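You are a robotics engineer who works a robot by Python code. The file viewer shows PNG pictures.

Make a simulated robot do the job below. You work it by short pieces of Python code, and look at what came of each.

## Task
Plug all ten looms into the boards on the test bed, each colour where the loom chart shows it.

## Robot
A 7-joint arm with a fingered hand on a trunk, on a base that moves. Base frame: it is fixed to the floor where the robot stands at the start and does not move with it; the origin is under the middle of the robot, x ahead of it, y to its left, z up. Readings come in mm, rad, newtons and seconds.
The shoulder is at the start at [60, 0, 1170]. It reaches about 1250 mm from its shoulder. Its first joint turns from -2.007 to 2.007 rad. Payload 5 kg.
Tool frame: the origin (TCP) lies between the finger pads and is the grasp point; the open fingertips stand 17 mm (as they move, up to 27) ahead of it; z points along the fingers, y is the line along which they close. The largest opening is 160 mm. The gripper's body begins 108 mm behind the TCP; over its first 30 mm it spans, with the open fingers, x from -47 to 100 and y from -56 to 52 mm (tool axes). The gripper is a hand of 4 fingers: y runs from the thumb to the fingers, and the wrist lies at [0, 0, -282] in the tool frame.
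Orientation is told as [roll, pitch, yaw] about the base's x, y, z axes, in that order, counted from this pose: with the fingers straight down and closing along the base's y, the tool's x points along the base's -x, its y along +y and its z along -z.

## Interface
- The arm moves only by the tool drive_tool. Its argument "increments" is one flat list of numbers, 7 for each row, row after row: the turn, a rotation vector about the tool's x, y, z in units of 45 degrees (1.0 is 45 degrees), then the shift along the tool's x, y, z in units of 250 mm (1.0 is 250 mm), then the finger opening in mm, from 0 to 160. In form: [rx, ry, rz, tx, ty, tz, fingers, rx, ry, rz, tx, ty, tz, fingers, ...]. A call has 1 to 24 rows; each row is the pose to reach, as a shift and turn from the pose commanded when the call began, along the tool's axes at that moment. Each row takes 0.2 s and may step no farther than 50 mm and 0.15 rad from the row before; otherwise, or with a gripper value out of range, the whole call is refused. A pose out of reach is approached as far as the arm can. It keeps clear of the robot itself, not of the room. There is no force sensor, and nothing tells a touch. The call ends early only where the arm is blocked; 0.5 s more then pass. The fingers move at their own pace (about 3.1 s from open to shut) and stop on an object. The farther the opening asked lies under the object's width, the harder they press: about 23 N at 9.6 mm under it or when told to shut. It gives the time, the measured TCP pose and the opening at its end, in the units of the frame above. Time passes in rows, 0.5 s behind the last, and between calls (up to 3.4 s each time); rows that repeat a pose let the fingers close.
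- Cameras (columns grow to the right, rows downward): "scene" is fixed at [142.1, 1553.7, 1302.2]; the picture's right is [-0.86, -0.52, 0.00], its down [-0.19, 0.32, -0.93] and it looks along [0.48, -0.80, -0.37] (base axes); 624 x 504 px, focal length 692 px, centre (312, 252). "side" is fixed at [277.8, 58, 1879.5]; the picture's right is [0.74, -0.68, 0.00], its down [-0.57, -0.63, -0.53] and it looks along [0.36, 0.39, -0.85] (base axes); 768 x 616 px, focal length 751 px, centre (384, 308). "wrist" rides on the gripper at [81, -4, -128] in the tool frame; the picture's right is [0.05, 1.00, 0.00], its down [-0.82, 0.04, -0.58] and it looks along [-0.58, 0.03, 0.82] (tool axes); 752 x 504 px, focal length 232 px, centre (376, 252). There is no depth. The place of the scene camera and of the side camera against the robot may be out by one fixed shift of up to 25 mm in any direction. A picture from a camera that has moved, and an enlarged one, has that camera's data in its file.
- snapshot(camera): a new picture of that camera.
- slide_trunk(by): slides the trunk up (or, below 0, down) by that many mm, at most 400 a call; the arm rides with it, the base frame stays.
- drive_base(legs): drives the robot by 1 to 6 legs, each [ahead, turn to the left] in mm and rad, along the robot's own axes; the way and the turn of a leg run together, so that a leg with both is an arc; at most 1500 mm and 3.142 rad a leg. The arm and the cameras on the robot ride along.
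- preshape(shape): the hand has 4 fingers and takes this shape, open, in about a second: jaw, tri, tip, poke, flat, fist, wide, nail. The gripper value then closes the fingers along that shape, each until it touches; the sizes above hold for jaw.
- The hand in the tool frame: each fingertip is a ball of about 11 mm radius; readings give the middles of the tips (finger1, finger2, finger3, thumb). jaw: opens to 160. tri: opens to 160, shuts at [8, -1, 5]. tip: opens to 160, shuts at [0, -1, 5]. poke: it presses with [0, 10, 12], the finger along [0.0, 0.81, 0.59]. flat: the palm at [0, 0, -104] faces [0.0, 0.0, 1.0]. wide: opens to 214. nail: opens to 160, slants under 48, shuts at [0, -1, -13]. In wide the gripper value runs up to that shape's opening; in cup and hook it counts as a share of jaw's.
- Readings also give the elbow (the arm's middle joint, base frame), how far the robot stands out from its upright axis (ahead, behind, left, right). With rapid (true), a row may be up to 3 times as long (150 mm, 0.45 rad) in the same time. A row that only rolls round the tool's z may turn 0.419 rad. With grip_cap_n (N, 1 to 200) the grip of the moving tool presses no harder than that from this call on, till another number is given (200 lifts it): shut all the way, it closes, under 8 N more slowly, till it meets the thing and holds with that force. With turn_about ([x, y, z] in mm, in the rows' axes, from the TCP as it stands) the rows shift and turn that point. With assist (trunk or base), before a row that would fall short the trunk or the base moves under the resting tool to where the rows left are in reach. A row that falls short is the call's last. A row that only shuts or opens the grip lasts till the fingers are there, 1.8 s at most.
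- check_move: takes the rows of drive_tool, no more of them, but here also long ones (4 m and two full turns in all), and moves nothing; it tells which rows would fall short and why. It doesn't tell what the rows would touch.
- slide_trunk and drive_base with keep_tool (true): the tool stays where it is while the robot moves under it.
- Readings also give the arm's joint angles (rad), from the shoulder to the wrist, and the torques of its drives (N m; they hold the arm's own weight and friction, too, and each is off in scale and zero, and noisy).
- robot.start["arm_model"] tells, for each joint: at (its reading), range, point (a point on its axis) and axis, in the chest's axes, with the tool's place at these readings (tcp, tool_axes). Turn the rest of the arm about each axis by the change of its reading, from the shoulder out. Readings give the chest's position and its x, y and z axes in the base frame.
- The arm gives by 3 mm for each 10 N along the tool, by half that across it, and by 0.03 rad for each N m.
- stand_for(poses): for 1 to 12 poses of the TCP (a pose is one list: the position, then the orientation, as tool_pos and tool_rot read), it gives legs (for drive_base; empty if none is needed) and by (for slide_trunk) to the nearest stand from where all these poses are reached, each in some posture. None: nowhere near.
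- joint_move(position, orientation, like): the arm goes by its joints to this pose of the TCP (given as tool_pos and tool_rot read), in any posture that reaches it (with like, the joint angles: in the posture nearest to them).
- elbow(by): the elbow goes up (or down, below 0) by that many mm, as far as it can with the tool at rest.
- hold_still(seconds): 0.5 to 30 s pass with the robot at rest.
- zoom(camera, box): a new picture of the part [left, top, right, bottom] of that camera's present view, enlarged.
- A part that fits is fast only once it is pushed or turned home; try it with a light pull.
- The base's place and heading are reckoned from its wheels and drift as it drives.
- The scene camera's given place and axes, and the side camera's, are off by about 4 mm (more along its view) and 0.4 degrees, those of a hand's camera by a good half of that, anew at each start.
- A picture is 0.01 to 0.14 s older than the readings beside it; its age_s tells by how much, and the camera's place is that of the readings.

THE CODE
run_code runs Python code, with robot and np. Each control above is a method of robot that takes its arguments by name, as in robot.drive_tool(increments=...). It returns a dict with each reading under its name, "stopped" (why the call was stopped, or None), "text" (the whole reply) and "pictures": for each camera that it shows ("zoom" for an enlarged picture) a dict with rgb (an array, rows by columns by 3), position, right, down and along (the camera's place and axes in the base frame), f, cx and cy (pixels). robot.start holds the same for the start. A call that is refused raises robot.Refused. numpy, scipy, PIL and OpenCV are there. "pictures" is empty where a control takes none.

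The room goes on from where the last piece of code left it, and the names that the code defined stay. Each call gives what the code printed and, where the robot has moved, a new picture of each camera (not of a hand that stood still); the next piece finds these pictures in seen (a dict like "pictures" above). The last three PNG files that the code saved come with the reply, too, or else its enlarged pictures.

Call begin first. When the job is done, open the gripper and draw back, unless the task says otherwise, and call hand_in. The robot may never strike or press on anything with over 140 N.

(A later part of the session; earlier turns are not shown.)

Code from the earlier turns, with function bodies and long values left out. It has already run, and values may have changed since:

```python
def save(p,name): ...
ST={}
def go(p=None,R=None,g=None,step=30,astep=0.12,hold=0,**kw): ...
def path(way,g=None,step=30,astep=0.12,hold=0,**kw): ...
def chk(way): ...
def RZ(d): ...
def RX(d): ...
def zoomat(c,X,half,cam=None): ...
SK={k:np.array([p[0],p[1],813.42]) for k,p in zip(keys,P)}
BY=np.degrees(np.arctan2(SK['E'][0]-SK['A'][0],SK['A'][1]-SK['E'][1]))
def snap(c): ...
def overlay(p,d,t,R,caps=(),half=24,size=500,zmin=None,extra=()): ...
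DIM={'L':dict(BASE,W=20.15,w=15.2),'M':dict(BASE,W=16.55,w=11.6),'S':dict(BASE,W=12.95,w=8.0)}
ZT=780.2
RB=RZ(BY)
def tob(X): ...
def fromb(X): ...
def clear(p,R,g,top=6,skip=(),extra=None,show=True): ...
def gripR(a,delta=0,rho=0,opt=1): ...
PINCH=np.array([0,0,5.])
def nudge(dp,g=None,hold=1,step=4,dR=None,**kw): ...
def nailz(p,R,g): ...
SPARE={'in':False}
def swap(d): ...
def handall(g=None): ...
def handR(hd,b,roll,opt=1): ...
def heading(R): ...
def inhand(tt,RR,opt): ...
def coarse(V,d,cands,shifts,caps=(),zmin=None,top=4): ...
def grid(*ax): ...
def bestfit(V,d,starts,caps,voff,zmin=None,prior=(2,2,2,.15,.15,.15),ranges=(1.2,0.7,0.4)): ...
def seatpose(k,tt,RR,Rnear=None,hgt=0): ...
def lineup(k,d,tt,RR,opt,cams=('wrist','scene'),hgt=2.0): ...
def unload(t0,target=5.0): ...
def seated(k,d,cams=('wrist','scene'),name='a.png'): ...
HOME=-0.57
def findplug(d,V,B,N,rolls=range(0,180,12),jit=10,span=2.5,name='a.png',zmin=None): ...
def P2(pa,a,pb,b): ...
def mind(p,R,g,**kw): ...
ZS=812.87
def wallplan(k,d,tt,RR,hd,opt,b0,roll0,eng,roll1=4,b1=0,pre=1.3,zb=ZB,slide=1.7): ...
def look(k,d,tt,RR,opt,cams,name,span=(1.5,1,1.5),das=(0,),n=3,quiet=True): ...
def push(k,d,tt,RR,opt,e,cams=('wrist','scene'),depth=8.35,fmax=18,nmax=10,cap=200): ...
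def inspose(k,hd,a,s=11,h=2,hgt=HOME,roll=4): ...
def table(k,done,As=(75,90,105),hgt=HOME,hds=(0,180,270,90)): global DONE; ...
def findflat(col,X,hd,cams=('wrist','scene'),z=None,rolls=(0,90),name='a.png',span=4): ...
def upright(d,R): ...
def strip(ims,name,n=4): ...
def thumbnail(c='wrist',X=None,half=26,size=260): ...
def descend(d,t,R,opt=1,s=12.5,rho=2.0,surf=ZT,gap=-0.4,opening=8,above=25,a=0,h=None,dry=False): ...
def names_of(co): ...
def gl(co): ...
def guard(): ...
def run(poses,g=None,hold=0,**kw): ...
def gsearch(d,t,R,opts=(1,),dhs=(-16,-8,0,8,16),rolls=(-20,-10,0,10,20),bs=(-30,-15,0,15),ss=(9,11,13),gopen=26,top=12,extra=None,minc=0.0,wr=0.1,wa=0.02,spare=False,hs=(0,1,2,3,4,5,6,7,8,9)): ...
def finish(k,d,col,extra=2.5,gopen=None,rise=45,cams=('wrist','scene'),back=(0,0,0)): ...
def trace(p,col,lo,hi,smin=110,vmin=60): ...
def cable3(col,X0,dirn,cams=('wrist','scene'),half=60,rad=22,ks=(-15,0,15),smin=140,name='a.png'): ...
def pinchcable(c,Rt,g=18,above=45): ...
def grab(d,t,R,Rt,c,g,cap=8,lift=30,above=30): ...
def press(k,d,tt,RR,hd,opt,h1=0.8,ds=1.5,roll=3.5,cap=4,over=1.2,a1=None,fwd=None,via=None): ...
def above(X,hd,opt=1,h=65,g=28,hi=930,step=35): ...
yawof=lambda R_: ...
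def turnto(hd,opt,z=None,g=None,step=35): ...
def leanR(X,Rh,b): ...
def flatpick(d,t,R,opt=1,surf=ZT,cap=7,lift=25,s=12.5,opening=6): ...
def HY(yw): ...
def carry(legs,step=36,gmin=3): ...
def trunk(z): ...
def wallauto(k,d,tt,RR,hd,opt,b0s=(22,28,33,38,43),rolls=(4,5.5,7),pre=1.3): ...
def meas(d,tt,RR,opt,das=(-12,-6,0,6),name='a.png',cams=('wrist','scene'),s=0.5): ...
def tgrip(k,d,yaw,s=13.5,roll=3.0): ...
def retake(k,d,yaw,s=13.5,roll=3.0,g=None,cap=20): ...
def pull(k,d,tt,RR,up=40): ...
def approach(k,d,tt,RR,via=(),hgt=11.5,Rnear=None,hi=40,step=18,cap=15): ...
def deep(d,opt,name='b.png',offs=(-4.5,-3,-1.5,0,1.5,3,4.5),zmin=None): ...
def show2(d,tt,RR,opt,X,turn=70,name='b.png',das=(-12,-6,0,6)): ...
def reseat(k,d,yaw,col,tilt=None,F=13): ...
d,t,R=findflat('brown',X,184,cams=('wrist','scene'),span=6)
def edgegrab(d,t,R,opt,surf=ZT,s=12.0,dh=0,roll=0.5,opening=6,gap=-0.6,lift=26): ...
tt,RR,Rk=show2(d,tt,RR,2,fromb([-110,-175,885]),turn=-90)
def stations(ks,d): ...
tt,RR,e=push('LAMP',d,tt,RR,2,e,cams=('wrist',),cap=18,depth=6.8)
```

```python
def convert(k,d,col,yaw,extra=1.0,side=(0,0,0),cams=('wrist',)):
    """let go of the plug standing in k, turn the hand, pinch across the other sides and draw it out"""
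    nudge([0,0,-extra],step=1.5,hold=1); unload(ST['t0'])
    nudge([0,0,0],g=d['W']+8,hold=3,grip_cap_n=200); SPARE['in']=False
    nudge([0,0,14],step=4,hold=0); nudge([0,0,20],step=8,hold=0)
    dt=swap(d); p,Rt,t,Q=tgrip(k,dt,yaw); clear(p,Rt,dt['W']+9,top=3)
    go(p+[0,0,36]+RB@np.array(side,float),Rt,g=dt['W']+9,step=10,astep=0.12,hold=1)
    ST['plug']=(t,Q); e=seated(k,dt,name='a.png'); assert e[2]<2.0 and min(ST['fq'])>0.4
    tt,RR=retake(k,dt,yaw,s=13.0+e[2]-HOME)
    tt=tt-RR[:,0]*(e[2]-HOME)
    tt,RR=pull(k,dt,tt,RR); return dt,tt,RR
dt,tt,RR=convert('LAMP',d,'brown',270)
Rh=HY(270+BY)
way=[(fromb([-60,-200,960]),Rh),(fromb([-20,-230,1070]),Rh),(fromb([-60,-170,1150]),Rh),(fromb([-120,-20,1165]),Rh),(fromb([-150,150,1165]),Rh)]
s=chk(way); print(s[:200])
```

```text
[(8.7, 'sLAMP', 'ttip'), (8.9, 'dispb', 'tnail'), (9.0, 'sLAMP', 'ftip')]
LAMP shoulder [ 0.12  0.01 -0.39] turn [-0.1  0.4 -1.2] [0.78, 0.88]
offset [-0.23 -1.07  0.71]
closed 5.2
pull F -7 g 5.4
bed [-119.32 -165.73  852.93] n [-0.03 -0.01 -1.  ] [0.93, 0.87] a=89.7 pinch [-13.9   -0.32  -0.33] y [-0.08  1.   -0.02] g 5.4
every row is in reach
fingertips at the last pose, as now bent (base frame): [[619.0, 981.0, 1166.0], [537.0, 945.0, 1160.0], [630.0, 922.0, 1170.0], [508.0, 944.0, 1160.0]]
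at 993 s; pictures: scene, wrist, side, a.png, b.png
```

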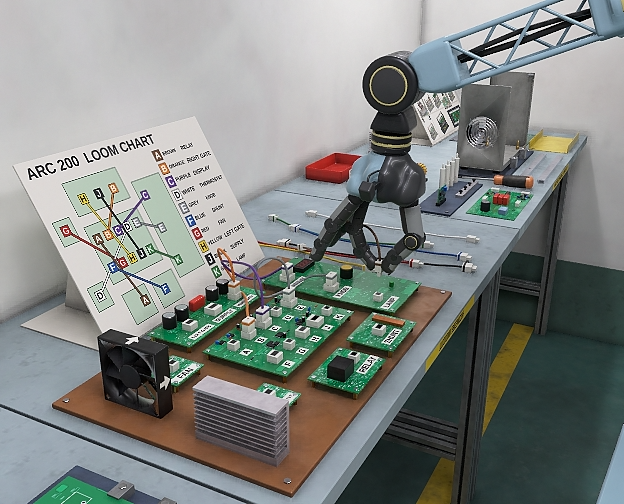

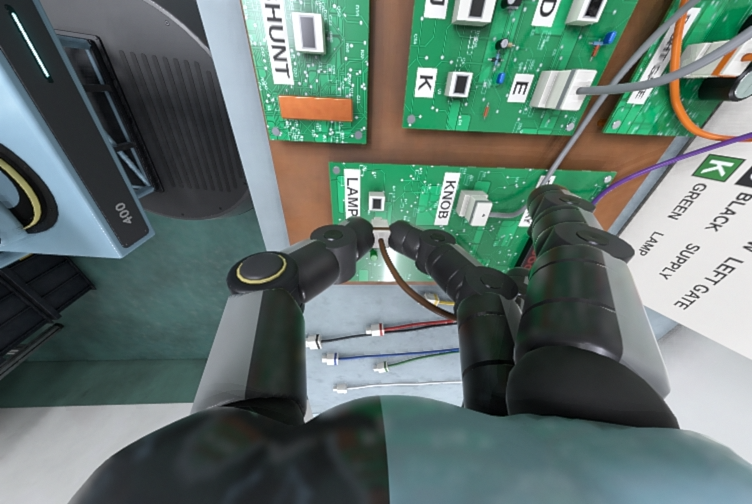

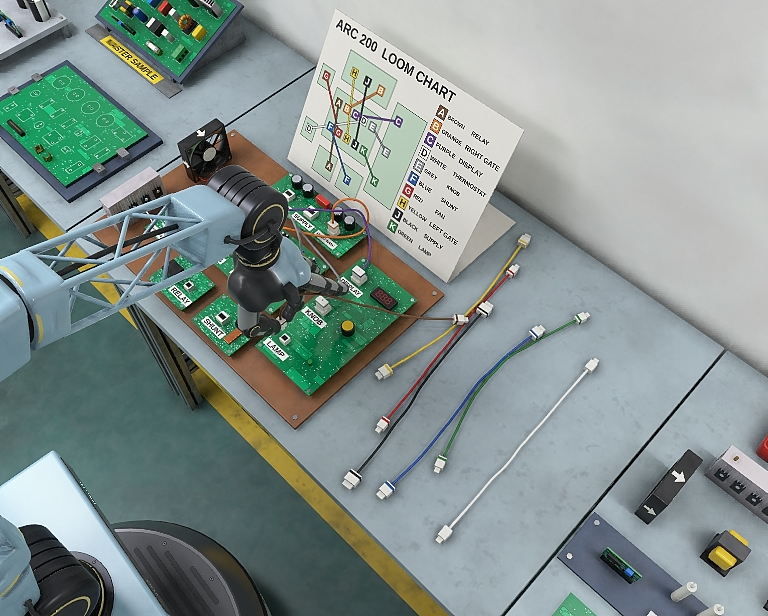

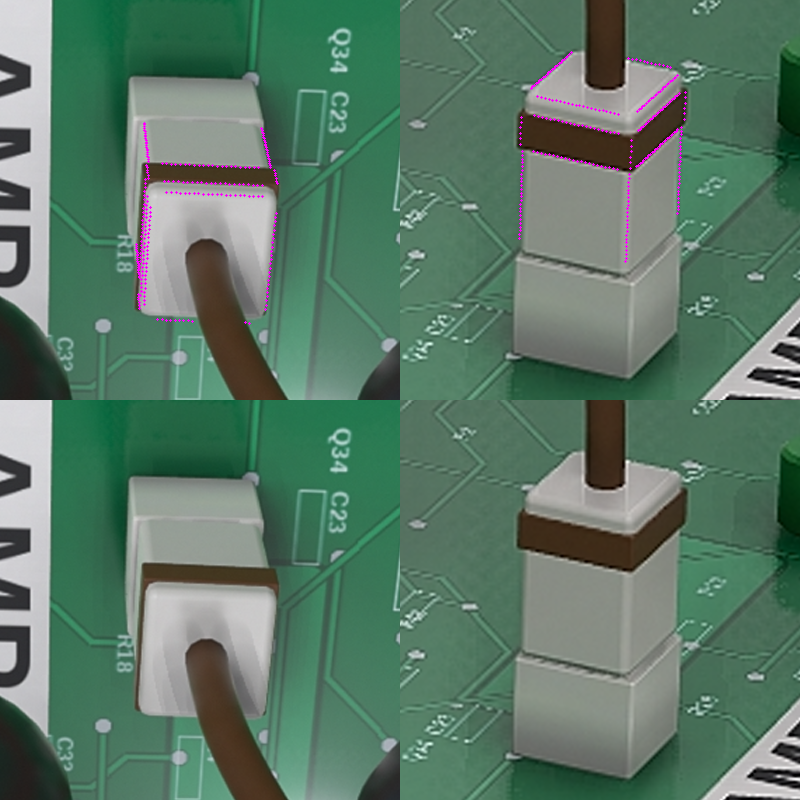

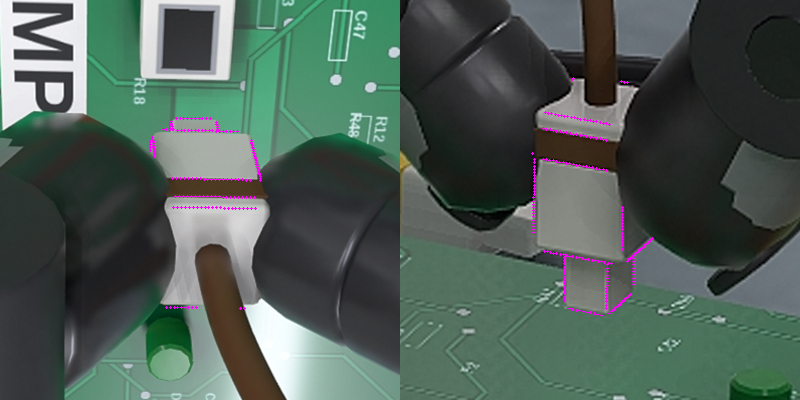

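```python
path(way[:3],step=25,grip_cap_n=14)
for leg in ([(fromb([-110,-90,1165]),HY(330)),(fromb([-140,0,1165]),HY(390))],[(fromb([-170,70,1165]),HY(450+BY))]):
    s=chk(leg); assert s.startswith('every'),s
    path(leg,step=20,astep=0.11)
nudge([0,0,0],hold=6); print(ST['q'])
save(zoomat('scene',fromb([-200,100,950]),200),'a.png')
```

```text
[-0.27  0.15  0.41  1.15 -0.03  1.89 -2.55]
at 1005 s; pictures: scene, wrist, side, a.png
```

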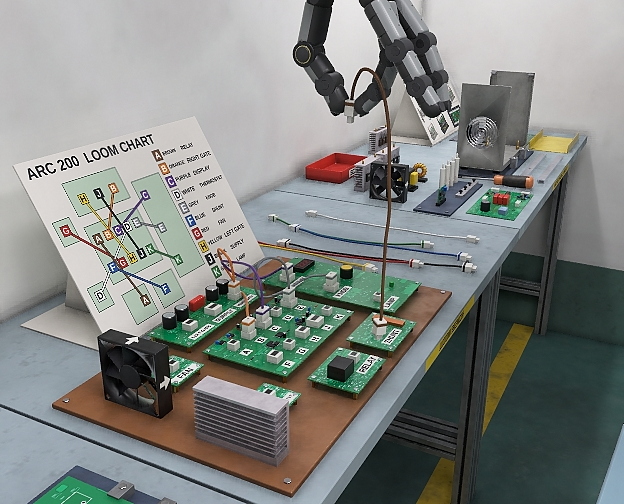

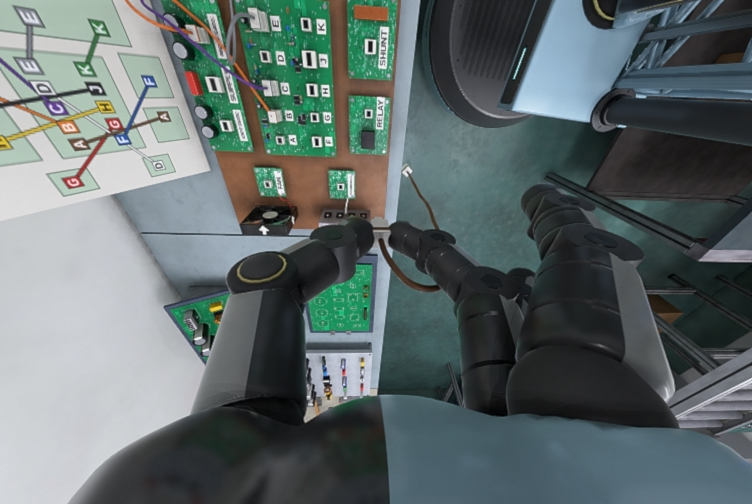

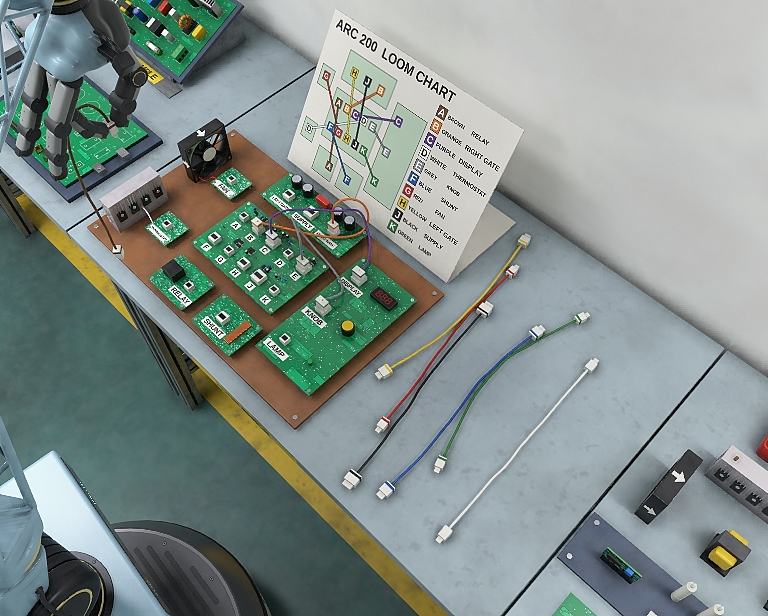

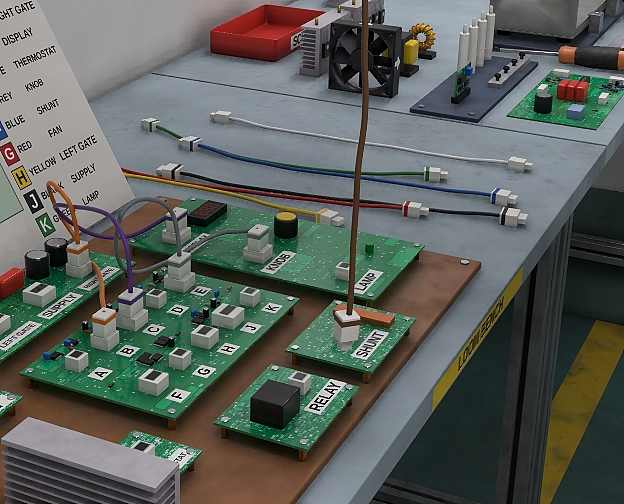

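```python
Xn=P2(snap('scene'),(381,334),snap('side'),(118,253)); print(tob(Xn)); off=Xn-ST['p']; Rh=ST['R'].copy()
tg=fromb([-285,128,760]); pe,Re=seatpose('A',tt,RR,hgt=45)
SPARE['in']=True; clear(pe-[0,0,45.5],Re,6,skip=('sA',))
way=[(tg+[0,0,100]-off,Rh),(tg-off,Rh),(fromb([-140,85,985]),Re),(fromb([-50,85,915]),Re),(pe,Re)]
s=chk(way); assert s.startswith('every'),s
path(way[:1],step=15,hold=3); path(way[1:],step=12,hold=2)
save(zoomat('scene',fromb([-120,100,830]),170),'a.png')
```

```text
[-228.41  102.92  895.85]
[(2.3, 'far', 'tnail'), (5.0, 'far', 'ttip'), (9.4, 'mainb', 'tnail'), (11.5, 'mainb', 'fnail'), (12.1, 'mainb', 'ttip'), (19.0, 'sG', 'sp30')]
at 1015 s; pictures: scene, wrist, side, a.png
```

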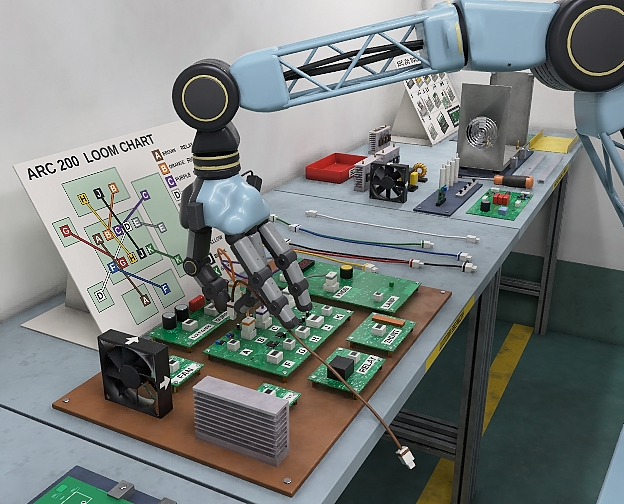

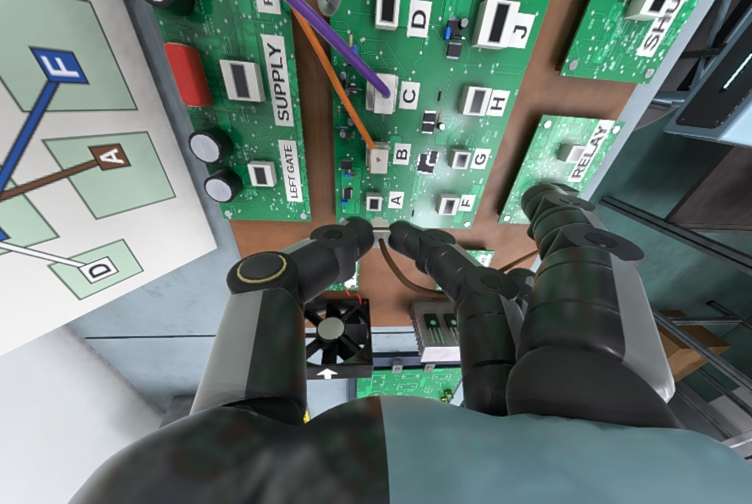

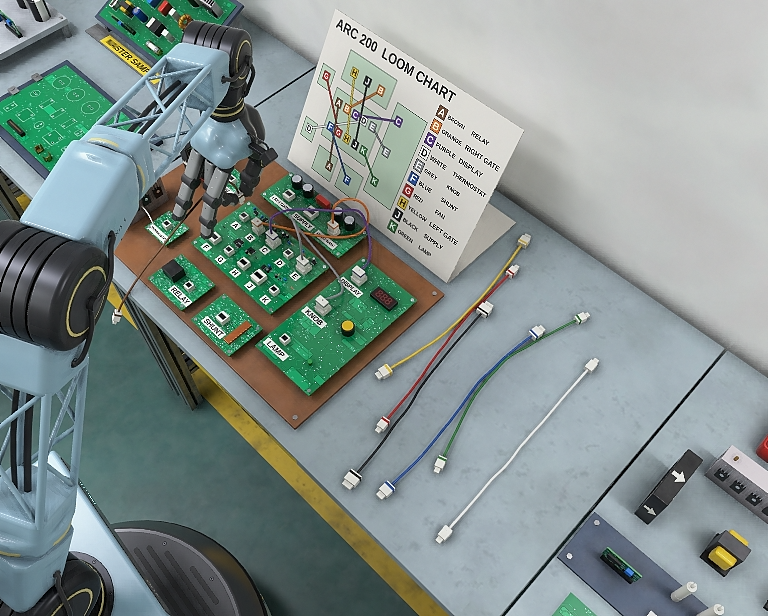

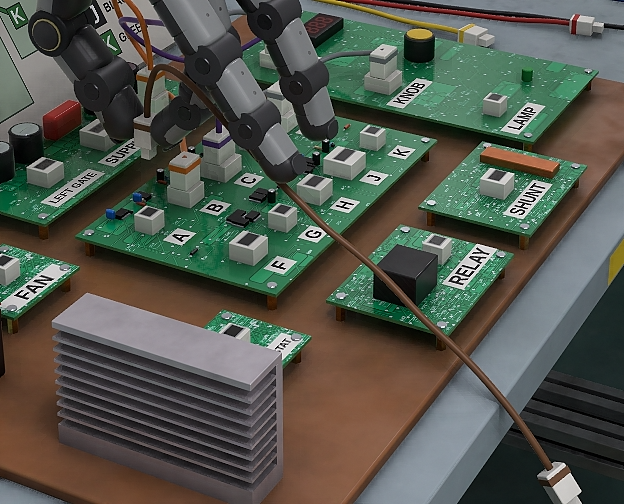

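```python
def insert(k,d,tt,RR,opt,col,cams=('wrist','scene'),cap=200,rise=50,gopen=None):
    pe,Re=seatpose(k,tt,RR,hgt=11.8); go(pe,Re,step=8,hold=1,g=0,grip_cap_n=cap)
    tt,RR,e=lineup(k,d,tt,RR,opt,cams=cams); assert np.abs(e[:2]).max()<1.1
    tt,RR,e=push(k,d,tt,RR,opt,e,cams=cams,cap=cap); assert e[2]<-7.6
    SPARE['in']=False; m=clear(ST['p'],ST['R'],gopen or d['W']+7,skip=('s'+k,),top=3); assert m[0][0]>-0.5
    return finish(k,d,col,extra=1.8,rise=rise,gopen=gopen)
e=insert('A',dt,tt,RR,1,'brown')
```

```text
nose [-0.58 -0.68  3.28] turn [-0.9 -1.4 -0.1] [0.75, 0.73] a 91 s 12.8 h 0.1 g 5.5 fix 3
nose [-0.14  0.2   1.92] turn [-0.2 -0.1 -0.1] [0.87, 0.7] a 91 s 13.0 h 0.1 g 5.5 fix 3
nose [-0.06  0.01  0.21] turn [ 0.3  0.3 -0.2] [0.8, 0.73] a 90 s 12.9 h 0.0 g 5.6 fix 3
    F [-1. -0.  2.] cmd 3.0
nose [ 0.09  0.06 -1.41] turn [-0.2 -0.6 -0.4] [0.8, 0.75] a 91 s 12.8 h 0.1 g 5.6 fix 3
    F [-1. -0.  3.] cmd 5.2
nose [ 0.15 -0.01 -2.49] turn [-0.7 -1.  -0.2] [0.89, 0.77] a 91 s 12.4 h 0.2 g 5.6 fix 3
    F [-1. -0.  6.] cmd 7.4
nose [ 0.13 -0.26 -3.8 ] turn [-1.7 -0.3 -0.2] [0.93, 0.8] a 92 s 12.2 h 0.2 g 5.7 fix 3
    F [-1. -0.  9.] cmd 10.4
nose [-0.05 -0.12 -7.11] turn [-1.4  0.4 -0.1] [0.96, 0.95] a 92 s 12.3 h 0.1 g 5.7 fix 3
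    F [-2. -1.  8.] cmd 13.4
nose [-0.1   0.14 -8.39] turn [ 0.3  0.3 -0.5] [0.96, 1.0] a 90 s 12.1 h 0.1 g 5.6 fix 3
    F [-1. -0. 13.] cmd 16.4
[(-0.1, 'far', 'tnail'), (2.7, 'far', 'ttip'), (7.0, 'mainb', 'tnail')]
press [-1. -0. 14.] unload [-2. -1.  7.]
A shoulder [-0.    0.18 -0.33] turn [-0.  -0.2  0.1] [0.73, 0.93]
at 1032 s; pictures: scene, wrist, side, b.png, a.png
```

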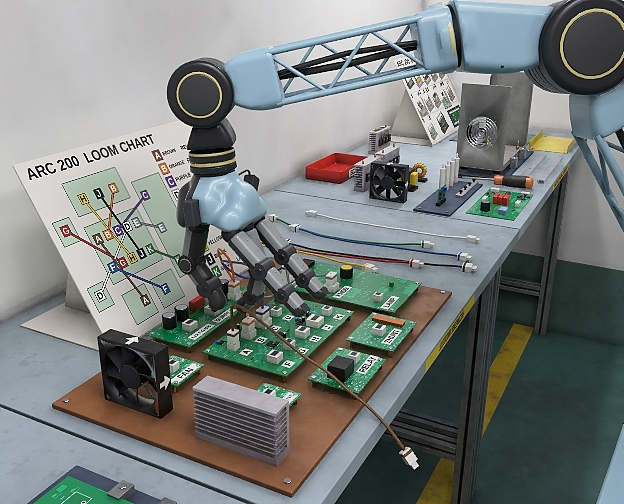

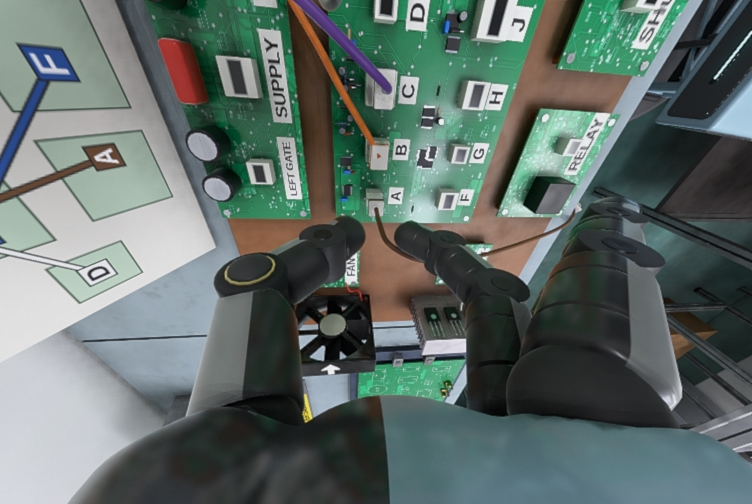

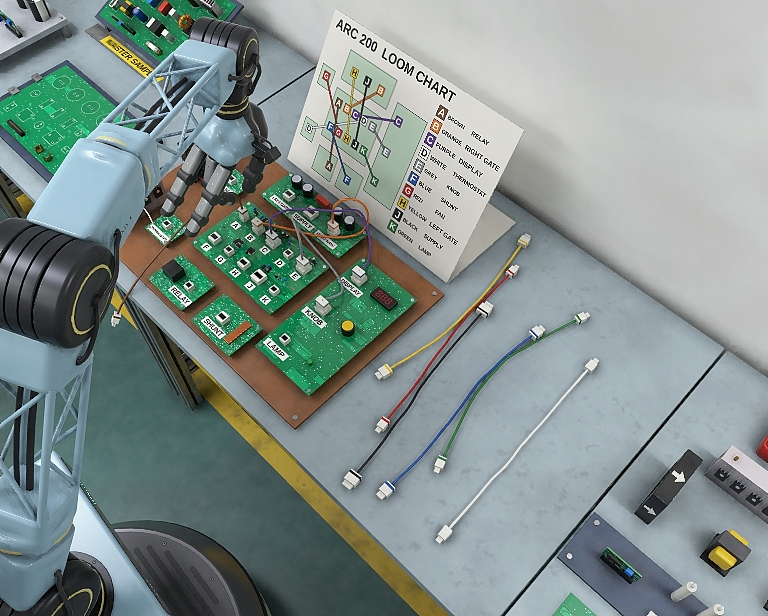

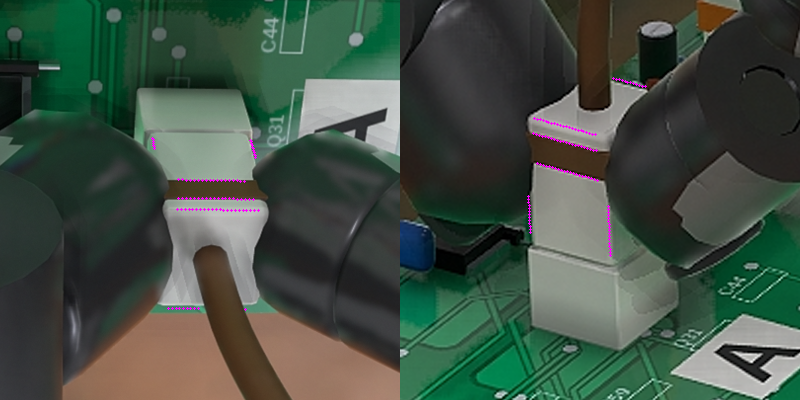

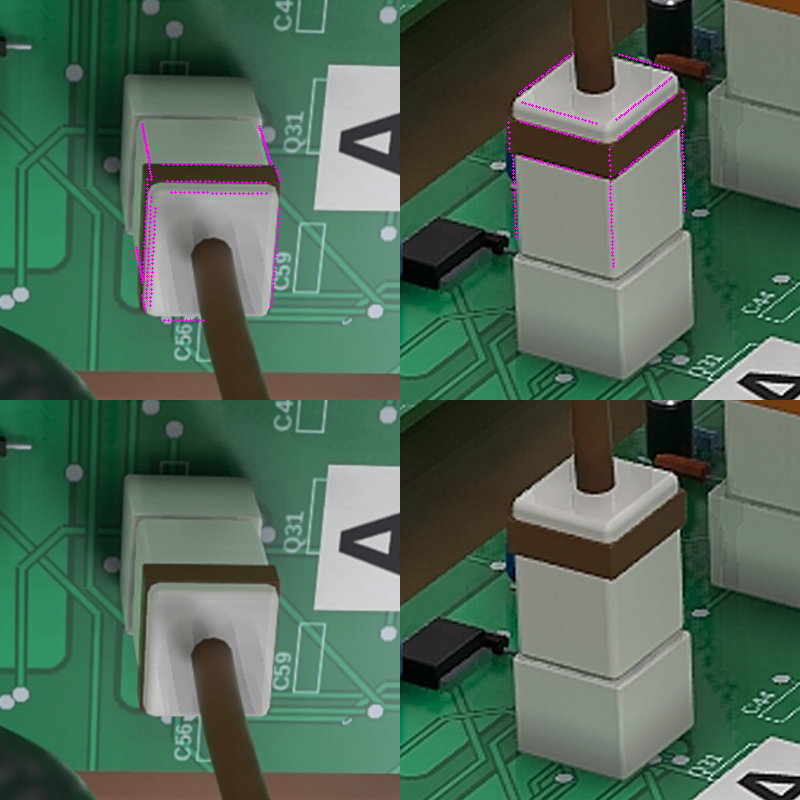

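```python
nudge([0,0,70],step=12,hold=0)
Xs=P2(snap('scene'),(410,458),snap('side'),(116,319)); print(Xs,tob(Xs))
way=[(fromb([-160,100,940]),HY(410)),(Xs+[15,0,130],HY(364)),(Xs+[5,0,85],HY(364))]; s=chk(way); assert s.startswith('every'),s
path(way,g=26,step=22,hold=3); print(ST['q'])
V=[zoomat(c_,Xs,30) for c_ in('wrist','scene','side')]
for v,n in zip(V,'abc'): save(v,n+'.png')
```

```text
[396.66 900.95 740.84] [-279.83  114.22  740.84]
[-0.46 -0.02  0.32  2.08  0.05  1.06 -0.89]
at 1037 s; pictures: scene, wrist, side, a.png, b.png, c.png
```

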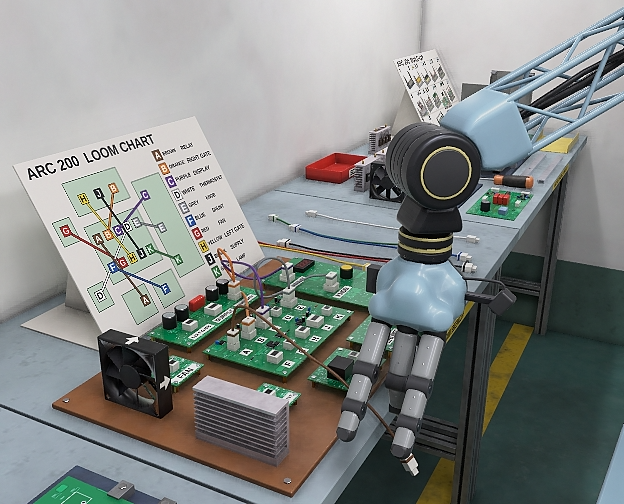

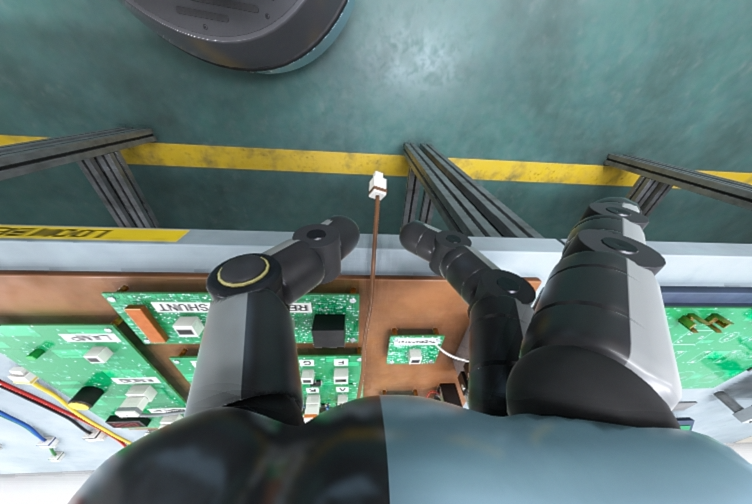

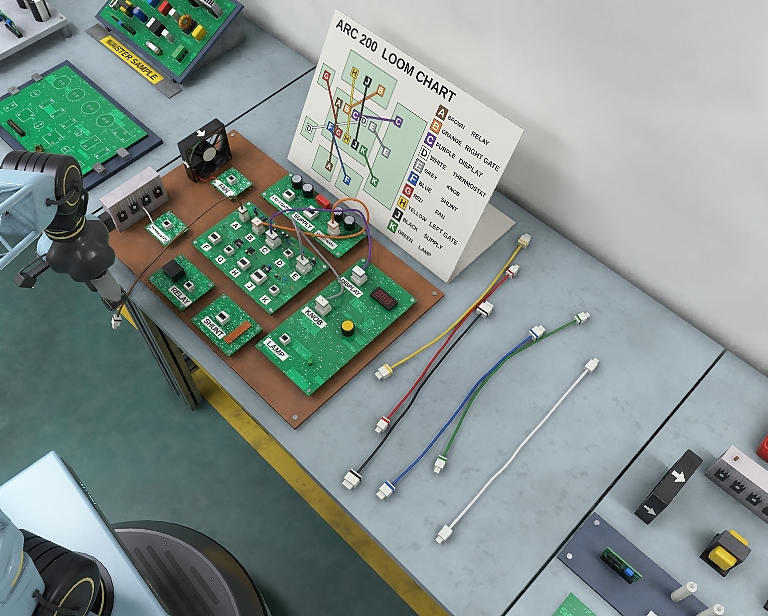

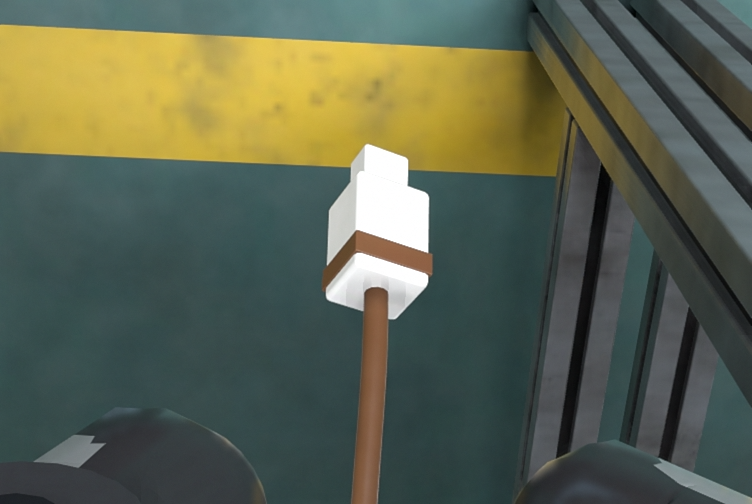

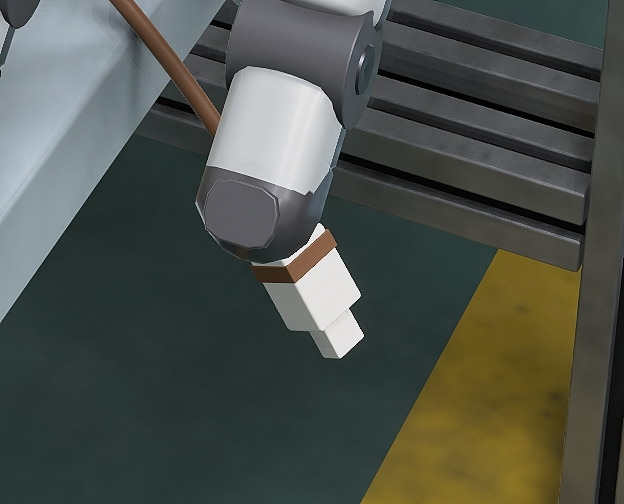

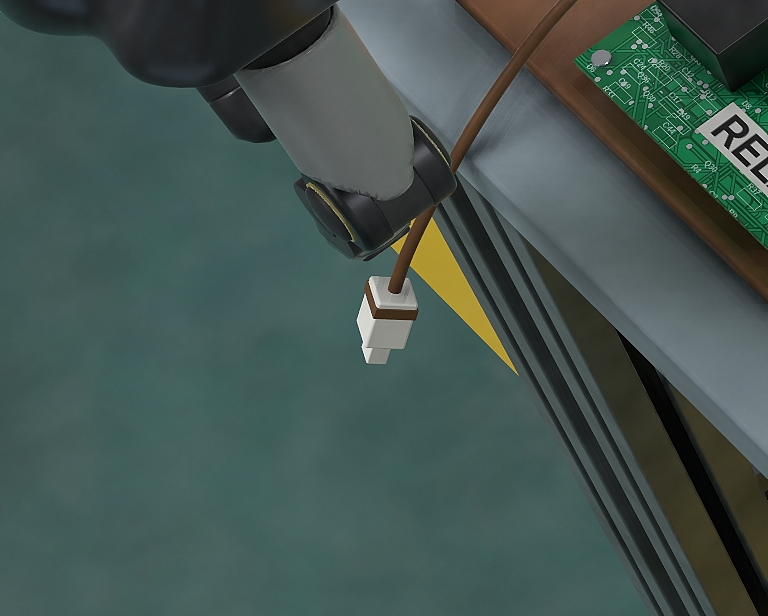

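```python
d=DIM['S']
Bk=P2(V[0],(376,289),V[2],(395,291)); Nn=P2(V[1],(350,346),V[2],(376,358)); print(tob(Bk),tob(Nn),np.linalg.norm(Bk-Nn))
t,R=findplug(d,V,Bk,Nn)
def aligned(d,t,R,As=range(30,121,10),s=12.0,top=12,tmax=50,extra=None,rolls=(0,)):
    out=[]
    for j in range(4):
        dd=swap(d) if j%2 else d; Rj=R@RX(90*j)
        for a in As:
            for ro in rolls:
                Rt=Rj@gripR(a,0,0,1)@RX(-ro); tilt=np.degrees(np.arccos(-Rt[2,2]))
                if tilt>tmax: continue
                p=t-R[:,0]*s-Rt@PINCH; SPARE['in']=False; m=mind(p,Rt,dd['W']+8,extra=extra); SPARE['in']=True; m2=mind(p,Rt,dd['W']-4,extra=extra)
                out.append((round(min(m[0],m2[0],6)-0.08*abs(a-90),1),j,'t' if j%2 else 'w',a,ro,'yaw %.0f tilt %.0f'%(yawof(Rt),tilt),m,m2))
    out.sort(key=lambda o:-o[0]); SPARE['in']=False
    for o in out[:top]: print(o)
    return out
o=aligned(d,t,R,As=range(30,151,10))
```

```text
[-274.74  114.35  743.15] [-289.5   114.78  721.13] 26.517974981832307
bed [-284.63  115.71  727.92] heading -179 slant 56 roll 20 [0.89, 0.9, 0.91]
(2.0, 0, 'w', 40, 0, 'yaw 168 tilt 20', (11.2, 'table', 'tprox'), (13.1, 'table', 'tprox'))
(1.2, 0, 'w', 30, 0, 'yaw 170 tilt 29', (16.3, 'table', 'tj'), (18.3, 'table', 'tj'))
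(-1.1, 0, 'w', 50, 0, 'yaw 166 tilt 13', (2.1, 'table', 'tprox'), (4.1, 'table', 'tprox'))
(-9.5, 0, 'w', 60, 0, 'yaw 164 tilt 11', (-7.1, 'table', 'tprox'), (-4.9, 'table', 'tprox'))
(-17.8, 0, 'w', 70, 0, 'yaw 162 tilt 17', (-16.2, 'table', 'tprox'), (-14.0, 'table', 'tprox'))
(-20.6, 0, 'w', 80, 0, 'yaw 160 tilt 25', (-19.8, 'table', 'tprox'), (-18.6, 'table', 'tprox'))
(-24.2, 0, 'w', 90, 0, 'yaw 157 tilt 34', (-24.2, 'table', 'tprox'), (-23.1, 'table', 'tprox'))
(-30.7, 2, 'w', 110, 0, 'yaw 342 tilt 17', (-29.1, 'table', 'sp-30'), (-28.9, 'table', 'sp-30'))
(-30.9, 0, 'w', 100, 0, 'yaw 154 tilt 44', (-30.1, 'table', 'tprox'), (-29.0, 'table', 'tprox'))
(-31.9, 2, 'w', 150, 0, 'yaw 350 tilt 29', (-27.1, 'table', 'sp-30'), (-21.9, 'table', 'sp-30'))
(-32.6, 2, 'w', 120, 0, 'yaw 344 tilt 11', (-28.8, 'table', 'sp-30'), (-30.2, 'table', 'sp-30'))
(-32.7, 2, 'w', 100, 0, 'yaw 340 tilt 25', (-30.0, 'table', 'sp-30'), (-31.9, 'table', 'spp-30'))
at 1037 s; pictures: a.png
```

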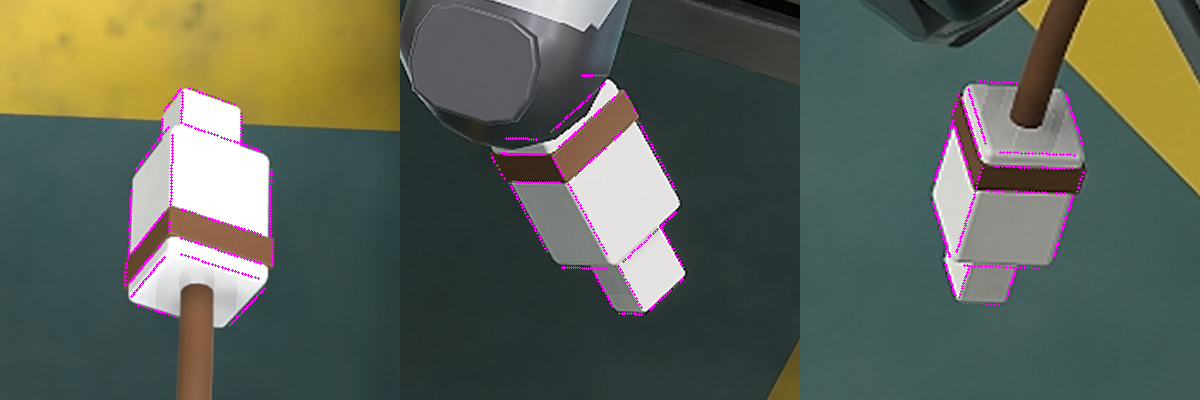

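```python
Rt=R@gripR(46,0,0,1)@RX(-3); c=t-R[:,0]*13.0; p=c-Rt@PINCH
SPARE['in']=False; clear(p,Rt,23); SPARE['in']=True; clear(p,Rt,8); SPARE['in']=False
go(ST['p']+[-10,0,70],ST['R'],step=20); turnto(175,1)
way=[(p-Rt[:,2]*70,Rt),(p-Rt[:,2]*22,Rt)]; s=chk(way+[(p,Rt)]); assert s.startswith('every'),s
path(way,g=24,step=15,hold=3)
def regrab(d,t,R,Rt,s,h=0,cams=('wrist','scene'),cap=12,up=(0,0,20),rows=5):
    """refit the free plug, go round it and close"""
    V=[zoomat(c_,t,30) for c_ in cams]; caps=handall()
    st=coarse(V,d,[(t,R)],grid((4,.7),(4,.7),(4,.7)),caps,top=1)
    t2,R2,q,OF=bestfit(V,d,st,caps,[0.6 if c_=='wrist' else 0.15 for c_ in cams],prior=(3,3,3,.2,.2,.2),ranges=(2,1.2,.7,.4))
    save(np.hstack([overlay(p_,d,t2+of,R2,size=400,half=24,caps=caps) for p_,of in zip(V,OF)]),'b.png')
    print('moved',t2-t,q,OF[0]); assert min(q)>0.5
    Rn=R2@R.T@Rt; p=t2+OF[0]+R2@[-s,0,h]-Rn@PINCH; w=V[0]
    go(p-(w['tp']-ST['p']),Rn,step=5,hold=2)
    nudge([0,0,0],g=0,hold=rows,grip_cap_n=cap); SPARE['in']=True; print('closed',ST['r']['grip_width'])
    tt,RR=Rn.T@(t2+OF[0]-p),Rn.T@R2
    nudge(up,step=6,hold=1); return tt,RR
tt,RR=regrab(d,t,R,Rt,13.0,up=(-8,0,30))
tt,RR=meas(d,tt,RR,1,das=(-10,0,10),s=1.5)
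```

```text
[(3.5, 'table', 'tprox'), (37.6, 'bed', 'tprox'), (68.9, 'relay', 'cam'), (71.6, 'hs', 'palm25'), (72.7, 'relb', 'spp30'), (75.4, 'relb', 'sp30')]
[(6.0, 'table', 'tprox'), (40.0, 'bed', 'tprox'), (66.6, 'relb', 'spp30'), (68.3, 'relb', 'sp30'), (68.9, 'relay', 'cam'), (71.6, 'hs', 'palm25')]
Traceback (most recent call last):
  File "code173", line 4, in <module>
    way=[(p-Rt[:,2]*70,Rt),(p-Rt[:,2]*22,Rt)]; s=chk(way+[(p,Rt)]); assert s.startswith('every'),s
                                                                           ~~~~~~~~~~~~^^^^^^^^^
AssertionError: would fall short: row 2, 3 (row 2: the arm would meet the robot's body; short by 50.0 mm and 0.017 rad; another posture of the arm reaches the last pose; with assist the robot looks for a place from which the rows are in reach)
fingertips at the last pose, as now bent (base frame): [[392.0, 786.0, 792.0], [392.0, 880.0, 744.0], [334.0, 798.0, 783.0], [405.0, 927.0, 734.0]]
at 1044 s; pictures: scene, wrist, side
```

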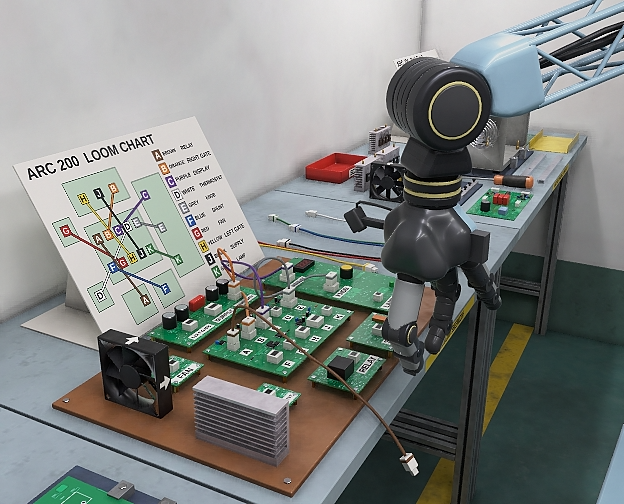

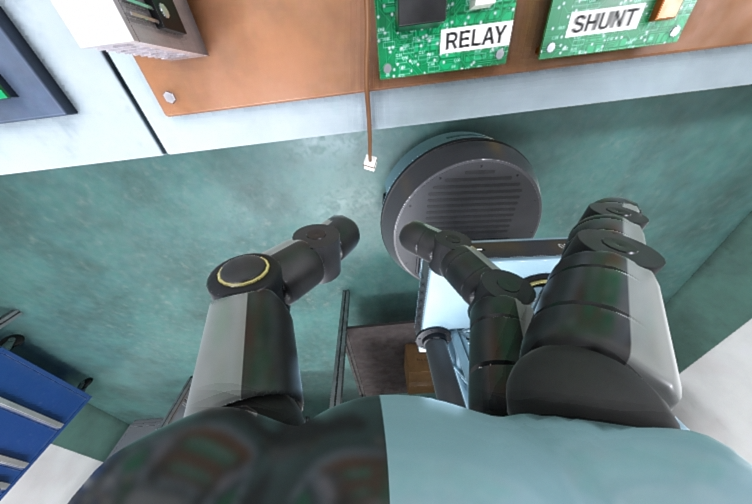

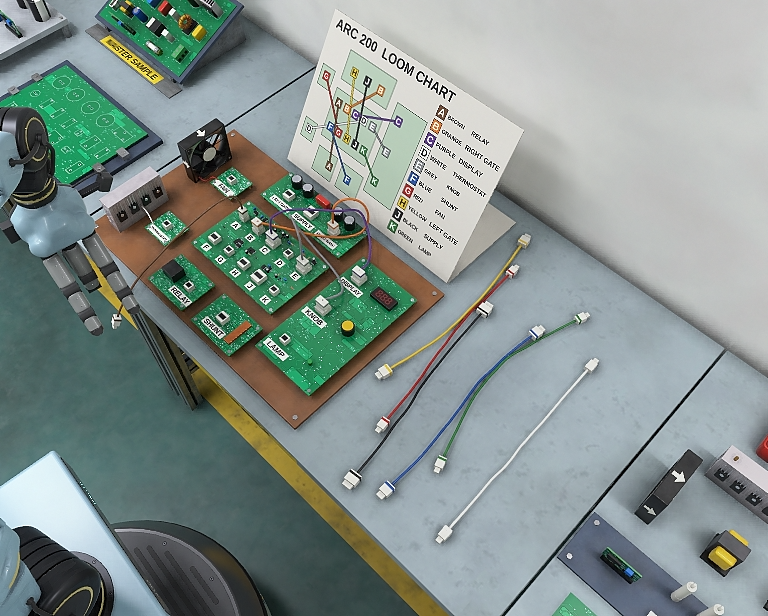

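```python
trunk(665)
way=[(p-Rt[:,2]*70,Rt),(p-Rt[:,2]*22,Rt)]; s=chk(way+[(p,Rt)]); print(s[:300])
def regrab(d,t,R,Rt,s,h=0,cams=('wrist','scene'),cap=12,up=(0,0,20),rows=5):
    """refit the free plug, go round it and close"""
    V=[zoomat(c_,t,30) for c_ in cams]; caps=handall()
    st=coarse(V,d,[(t,R)],grid((4,.7),(4,.7),(4,.7)),caps,top=1)
    t2,R2,q,OF=bestfit(V,d,st,caps,[0.6 if c_=='wrist' else 0.15 for c_ in cams],prior=(3,3,3,.2,.2,.2),ranges=(2,1.2,.7,.4))
    save(np.hstack([overlay(p_,d,t2+of,R2,size=400,half=24,caps=caps) for p_,of in zip(V,OF)]),'b.png')
    print('moved',t2-t,q,OF[0]); assert min(q)>0.5
    Rn=R2@R.T@Rt; p=t2+OF[0]+R2@[-s,0,h]-Rn@PINCH; w=V[0]
    go(p-(w['tp']-ST['p']),Rn,step=5,hold=2)
    nudge([0,0,0],g=0,hold=rows,grip_cap_n=cap); SPARE['in']=True; print('closed',ST['r']['grip_width'])
    tt,RR=Rn.T@(t2+OF[0]-p),Rn.T@R2
    nudge(up,step=6,hold=1); return tt,RR
assert s.startswith('every')
path(way,g=24,step=15,hold=3)
tt,RR=regrab(d,t,R,Rt,13.0,up=(-8,0,30))
tt,RR=meas(d,tt,RR,1,das=(-10,0,10),s=1.5)
```

```text
trunk None 664.2 [-0.3  -0.08  0.5   1.7   0.01  1.54  2.44]
every row is in reach
fingertips at the last pose, as now bent (base frame): [[392.0, 785.0, 791.0], [392.0, 879.0, 743.0], [334.0, 797.0, 782.0], [406.0, 926.0, 732.0]]
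moved [ 0.15 -0.54 -0.63] [0.81, 0.84] [-0.24  0.58 -0.76]
closed 10.0
bed [-292.75  118.21  758.18] n [-0.56  0.04 -0.83] [0.62, 0.86] a=45.7 pinch [-11.96  -0.29  -1.09] y [-0.05  1.    0.05] g 10.0
at 1055 s; pictures: scene, wrist, side, b.png, a.png
```

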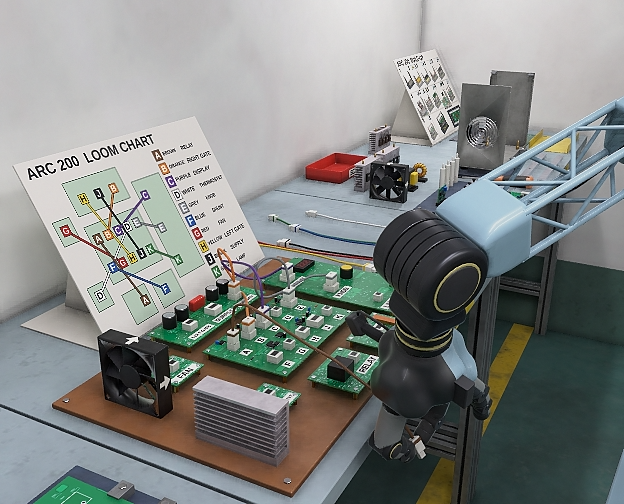

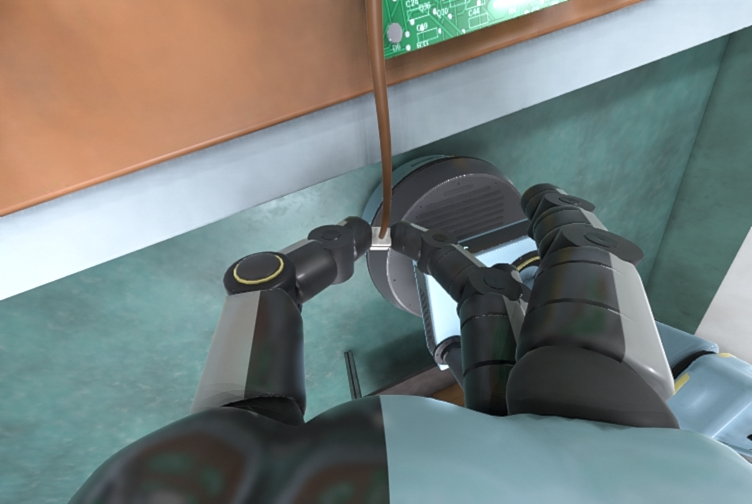

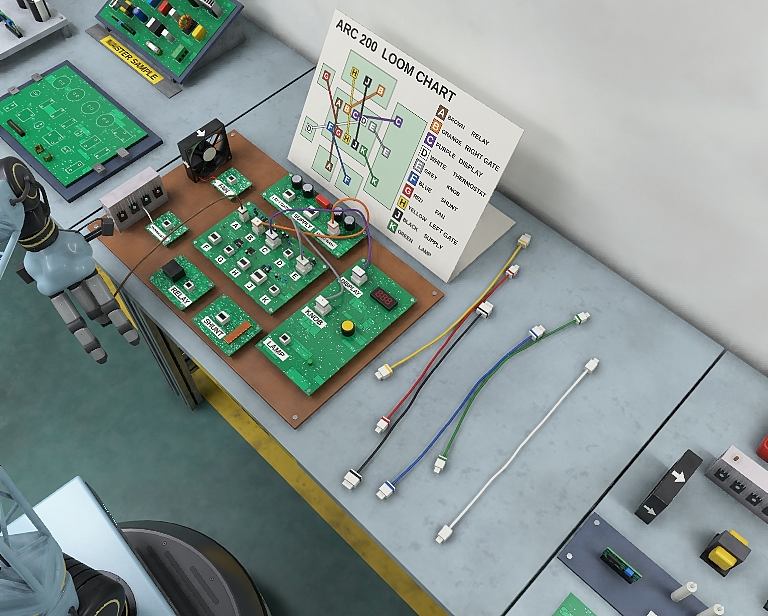

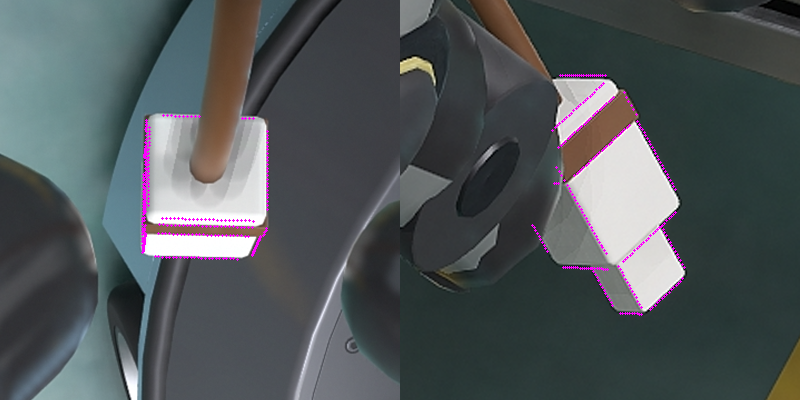

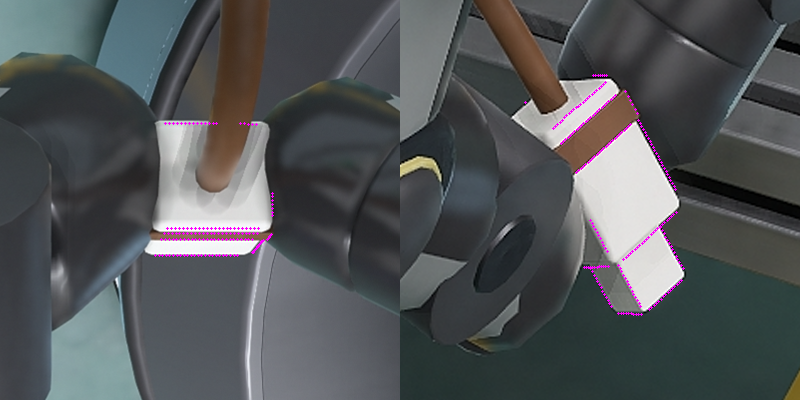

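```python
path([(ST['p']+[0,0,60],ST['R']),(fromb([-235,110,870]),HY(184))],step=12,hold=1)
for k,hd in (('RELAY',180),('RELAY',270),('THERMO',180),('THERMO',270),('SHUNT',180),('G',180),('F',180),('F',270)):
    o=[]
    for b0 in (0,8,16,24):
        for r in (0,4,7):
            P,m,e,th=wallplan(k,d,tt,RR,hd+BY,1,b0,r,2.8,roll1=r if r<4 else 4); o.append((m[0],b0,r,m,round(e,1),round(th)))
    o.sort(key=lambda x:-min(x[0],2)-0.02*x[5]); print(k,hd,o[0][1:])
SPARE['in']=True
for hd in (180,0):
    for a in (80,90,100):
        for ro in (0,4):
            p_,R_=inspose('RELAY',hd,a,s=11.5,h=1,roll=ro); print(hd,a,ro,mind(p_,R_,7,skip=('sRELAY',)),mind(p_,R_,14.5,skip=('sRELAY',)))
```

```text
RELAY 180 (24, 4, (-1.4, 'relay', 'ttip'), 2.8, 59)
RELAY 270 (24, 0, (-2.2, 'relay', 'fnail'), 2.8, 59)
THERMO 180 (24, 0, (4.8, 'relb', 'spn-30'), 2.8, 59)
THERMO 270 (24, 7, (2.8, 'fan', 'spn30'), 2.8, 59)
SHUNT 180 (24, 0, (3.6, 'dispb', 'spn-30'), 2.8, 59)
G 180 (24, 4, (0.4, 'sJ', 'sp-30'), 2.8, 59)
F 180 (24, 7, (5.2, 'sJ', 'spn-30'), 2.8, 59)
F 270 (24, 4, (2.0, 'far', 'sp-30'), 2.8, 59)
180 80 0 (0.2, 'relay', 'ttip') (-2.9, 'relay', 'ttip')
180 80 4 (-0.6, 'relay', 'ttip') (-4.0, 'relay', 'ttip')
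180 90 0 (0.3, 'relay', 'ttip') (-2.9, 'relay', 'ttip')
180 90 4 (-0.5, 'relay', 'ttip') (-4.0, 'relay', 'ttip')
180 100 0 (0.2, 'relay', 'ttip') (-2.9, 'relay', 'ttip')
180 100 4 (-0.6, 'relay', 'ttip') (-4.0, 'relay', 'ttip')
0 80 0 (-0.9, 'relay', 'ftip') (-3.2, 'relay', 'ftip')
0 80 4 (0.4, 'relay', 'ftip') (-2.0, 'relay', 'ftip')
0 90 0 (-0.9, 'relay', 'ftip') (-3.1, 'relay', 'ftip')
0 90 4 (0.5, 'relay', 'ftip') (-1.9, 'relay', 'ftip')
0 100 0 (-0.9, 'relay', 'ftip') (-3.2, 'relay', 'ftip')
0 100 4 (0.4, 'relay', 'ftip') (-2.0, 'relay', 'ftip')
at 1057 s; pictures: scene, wrist, side
```

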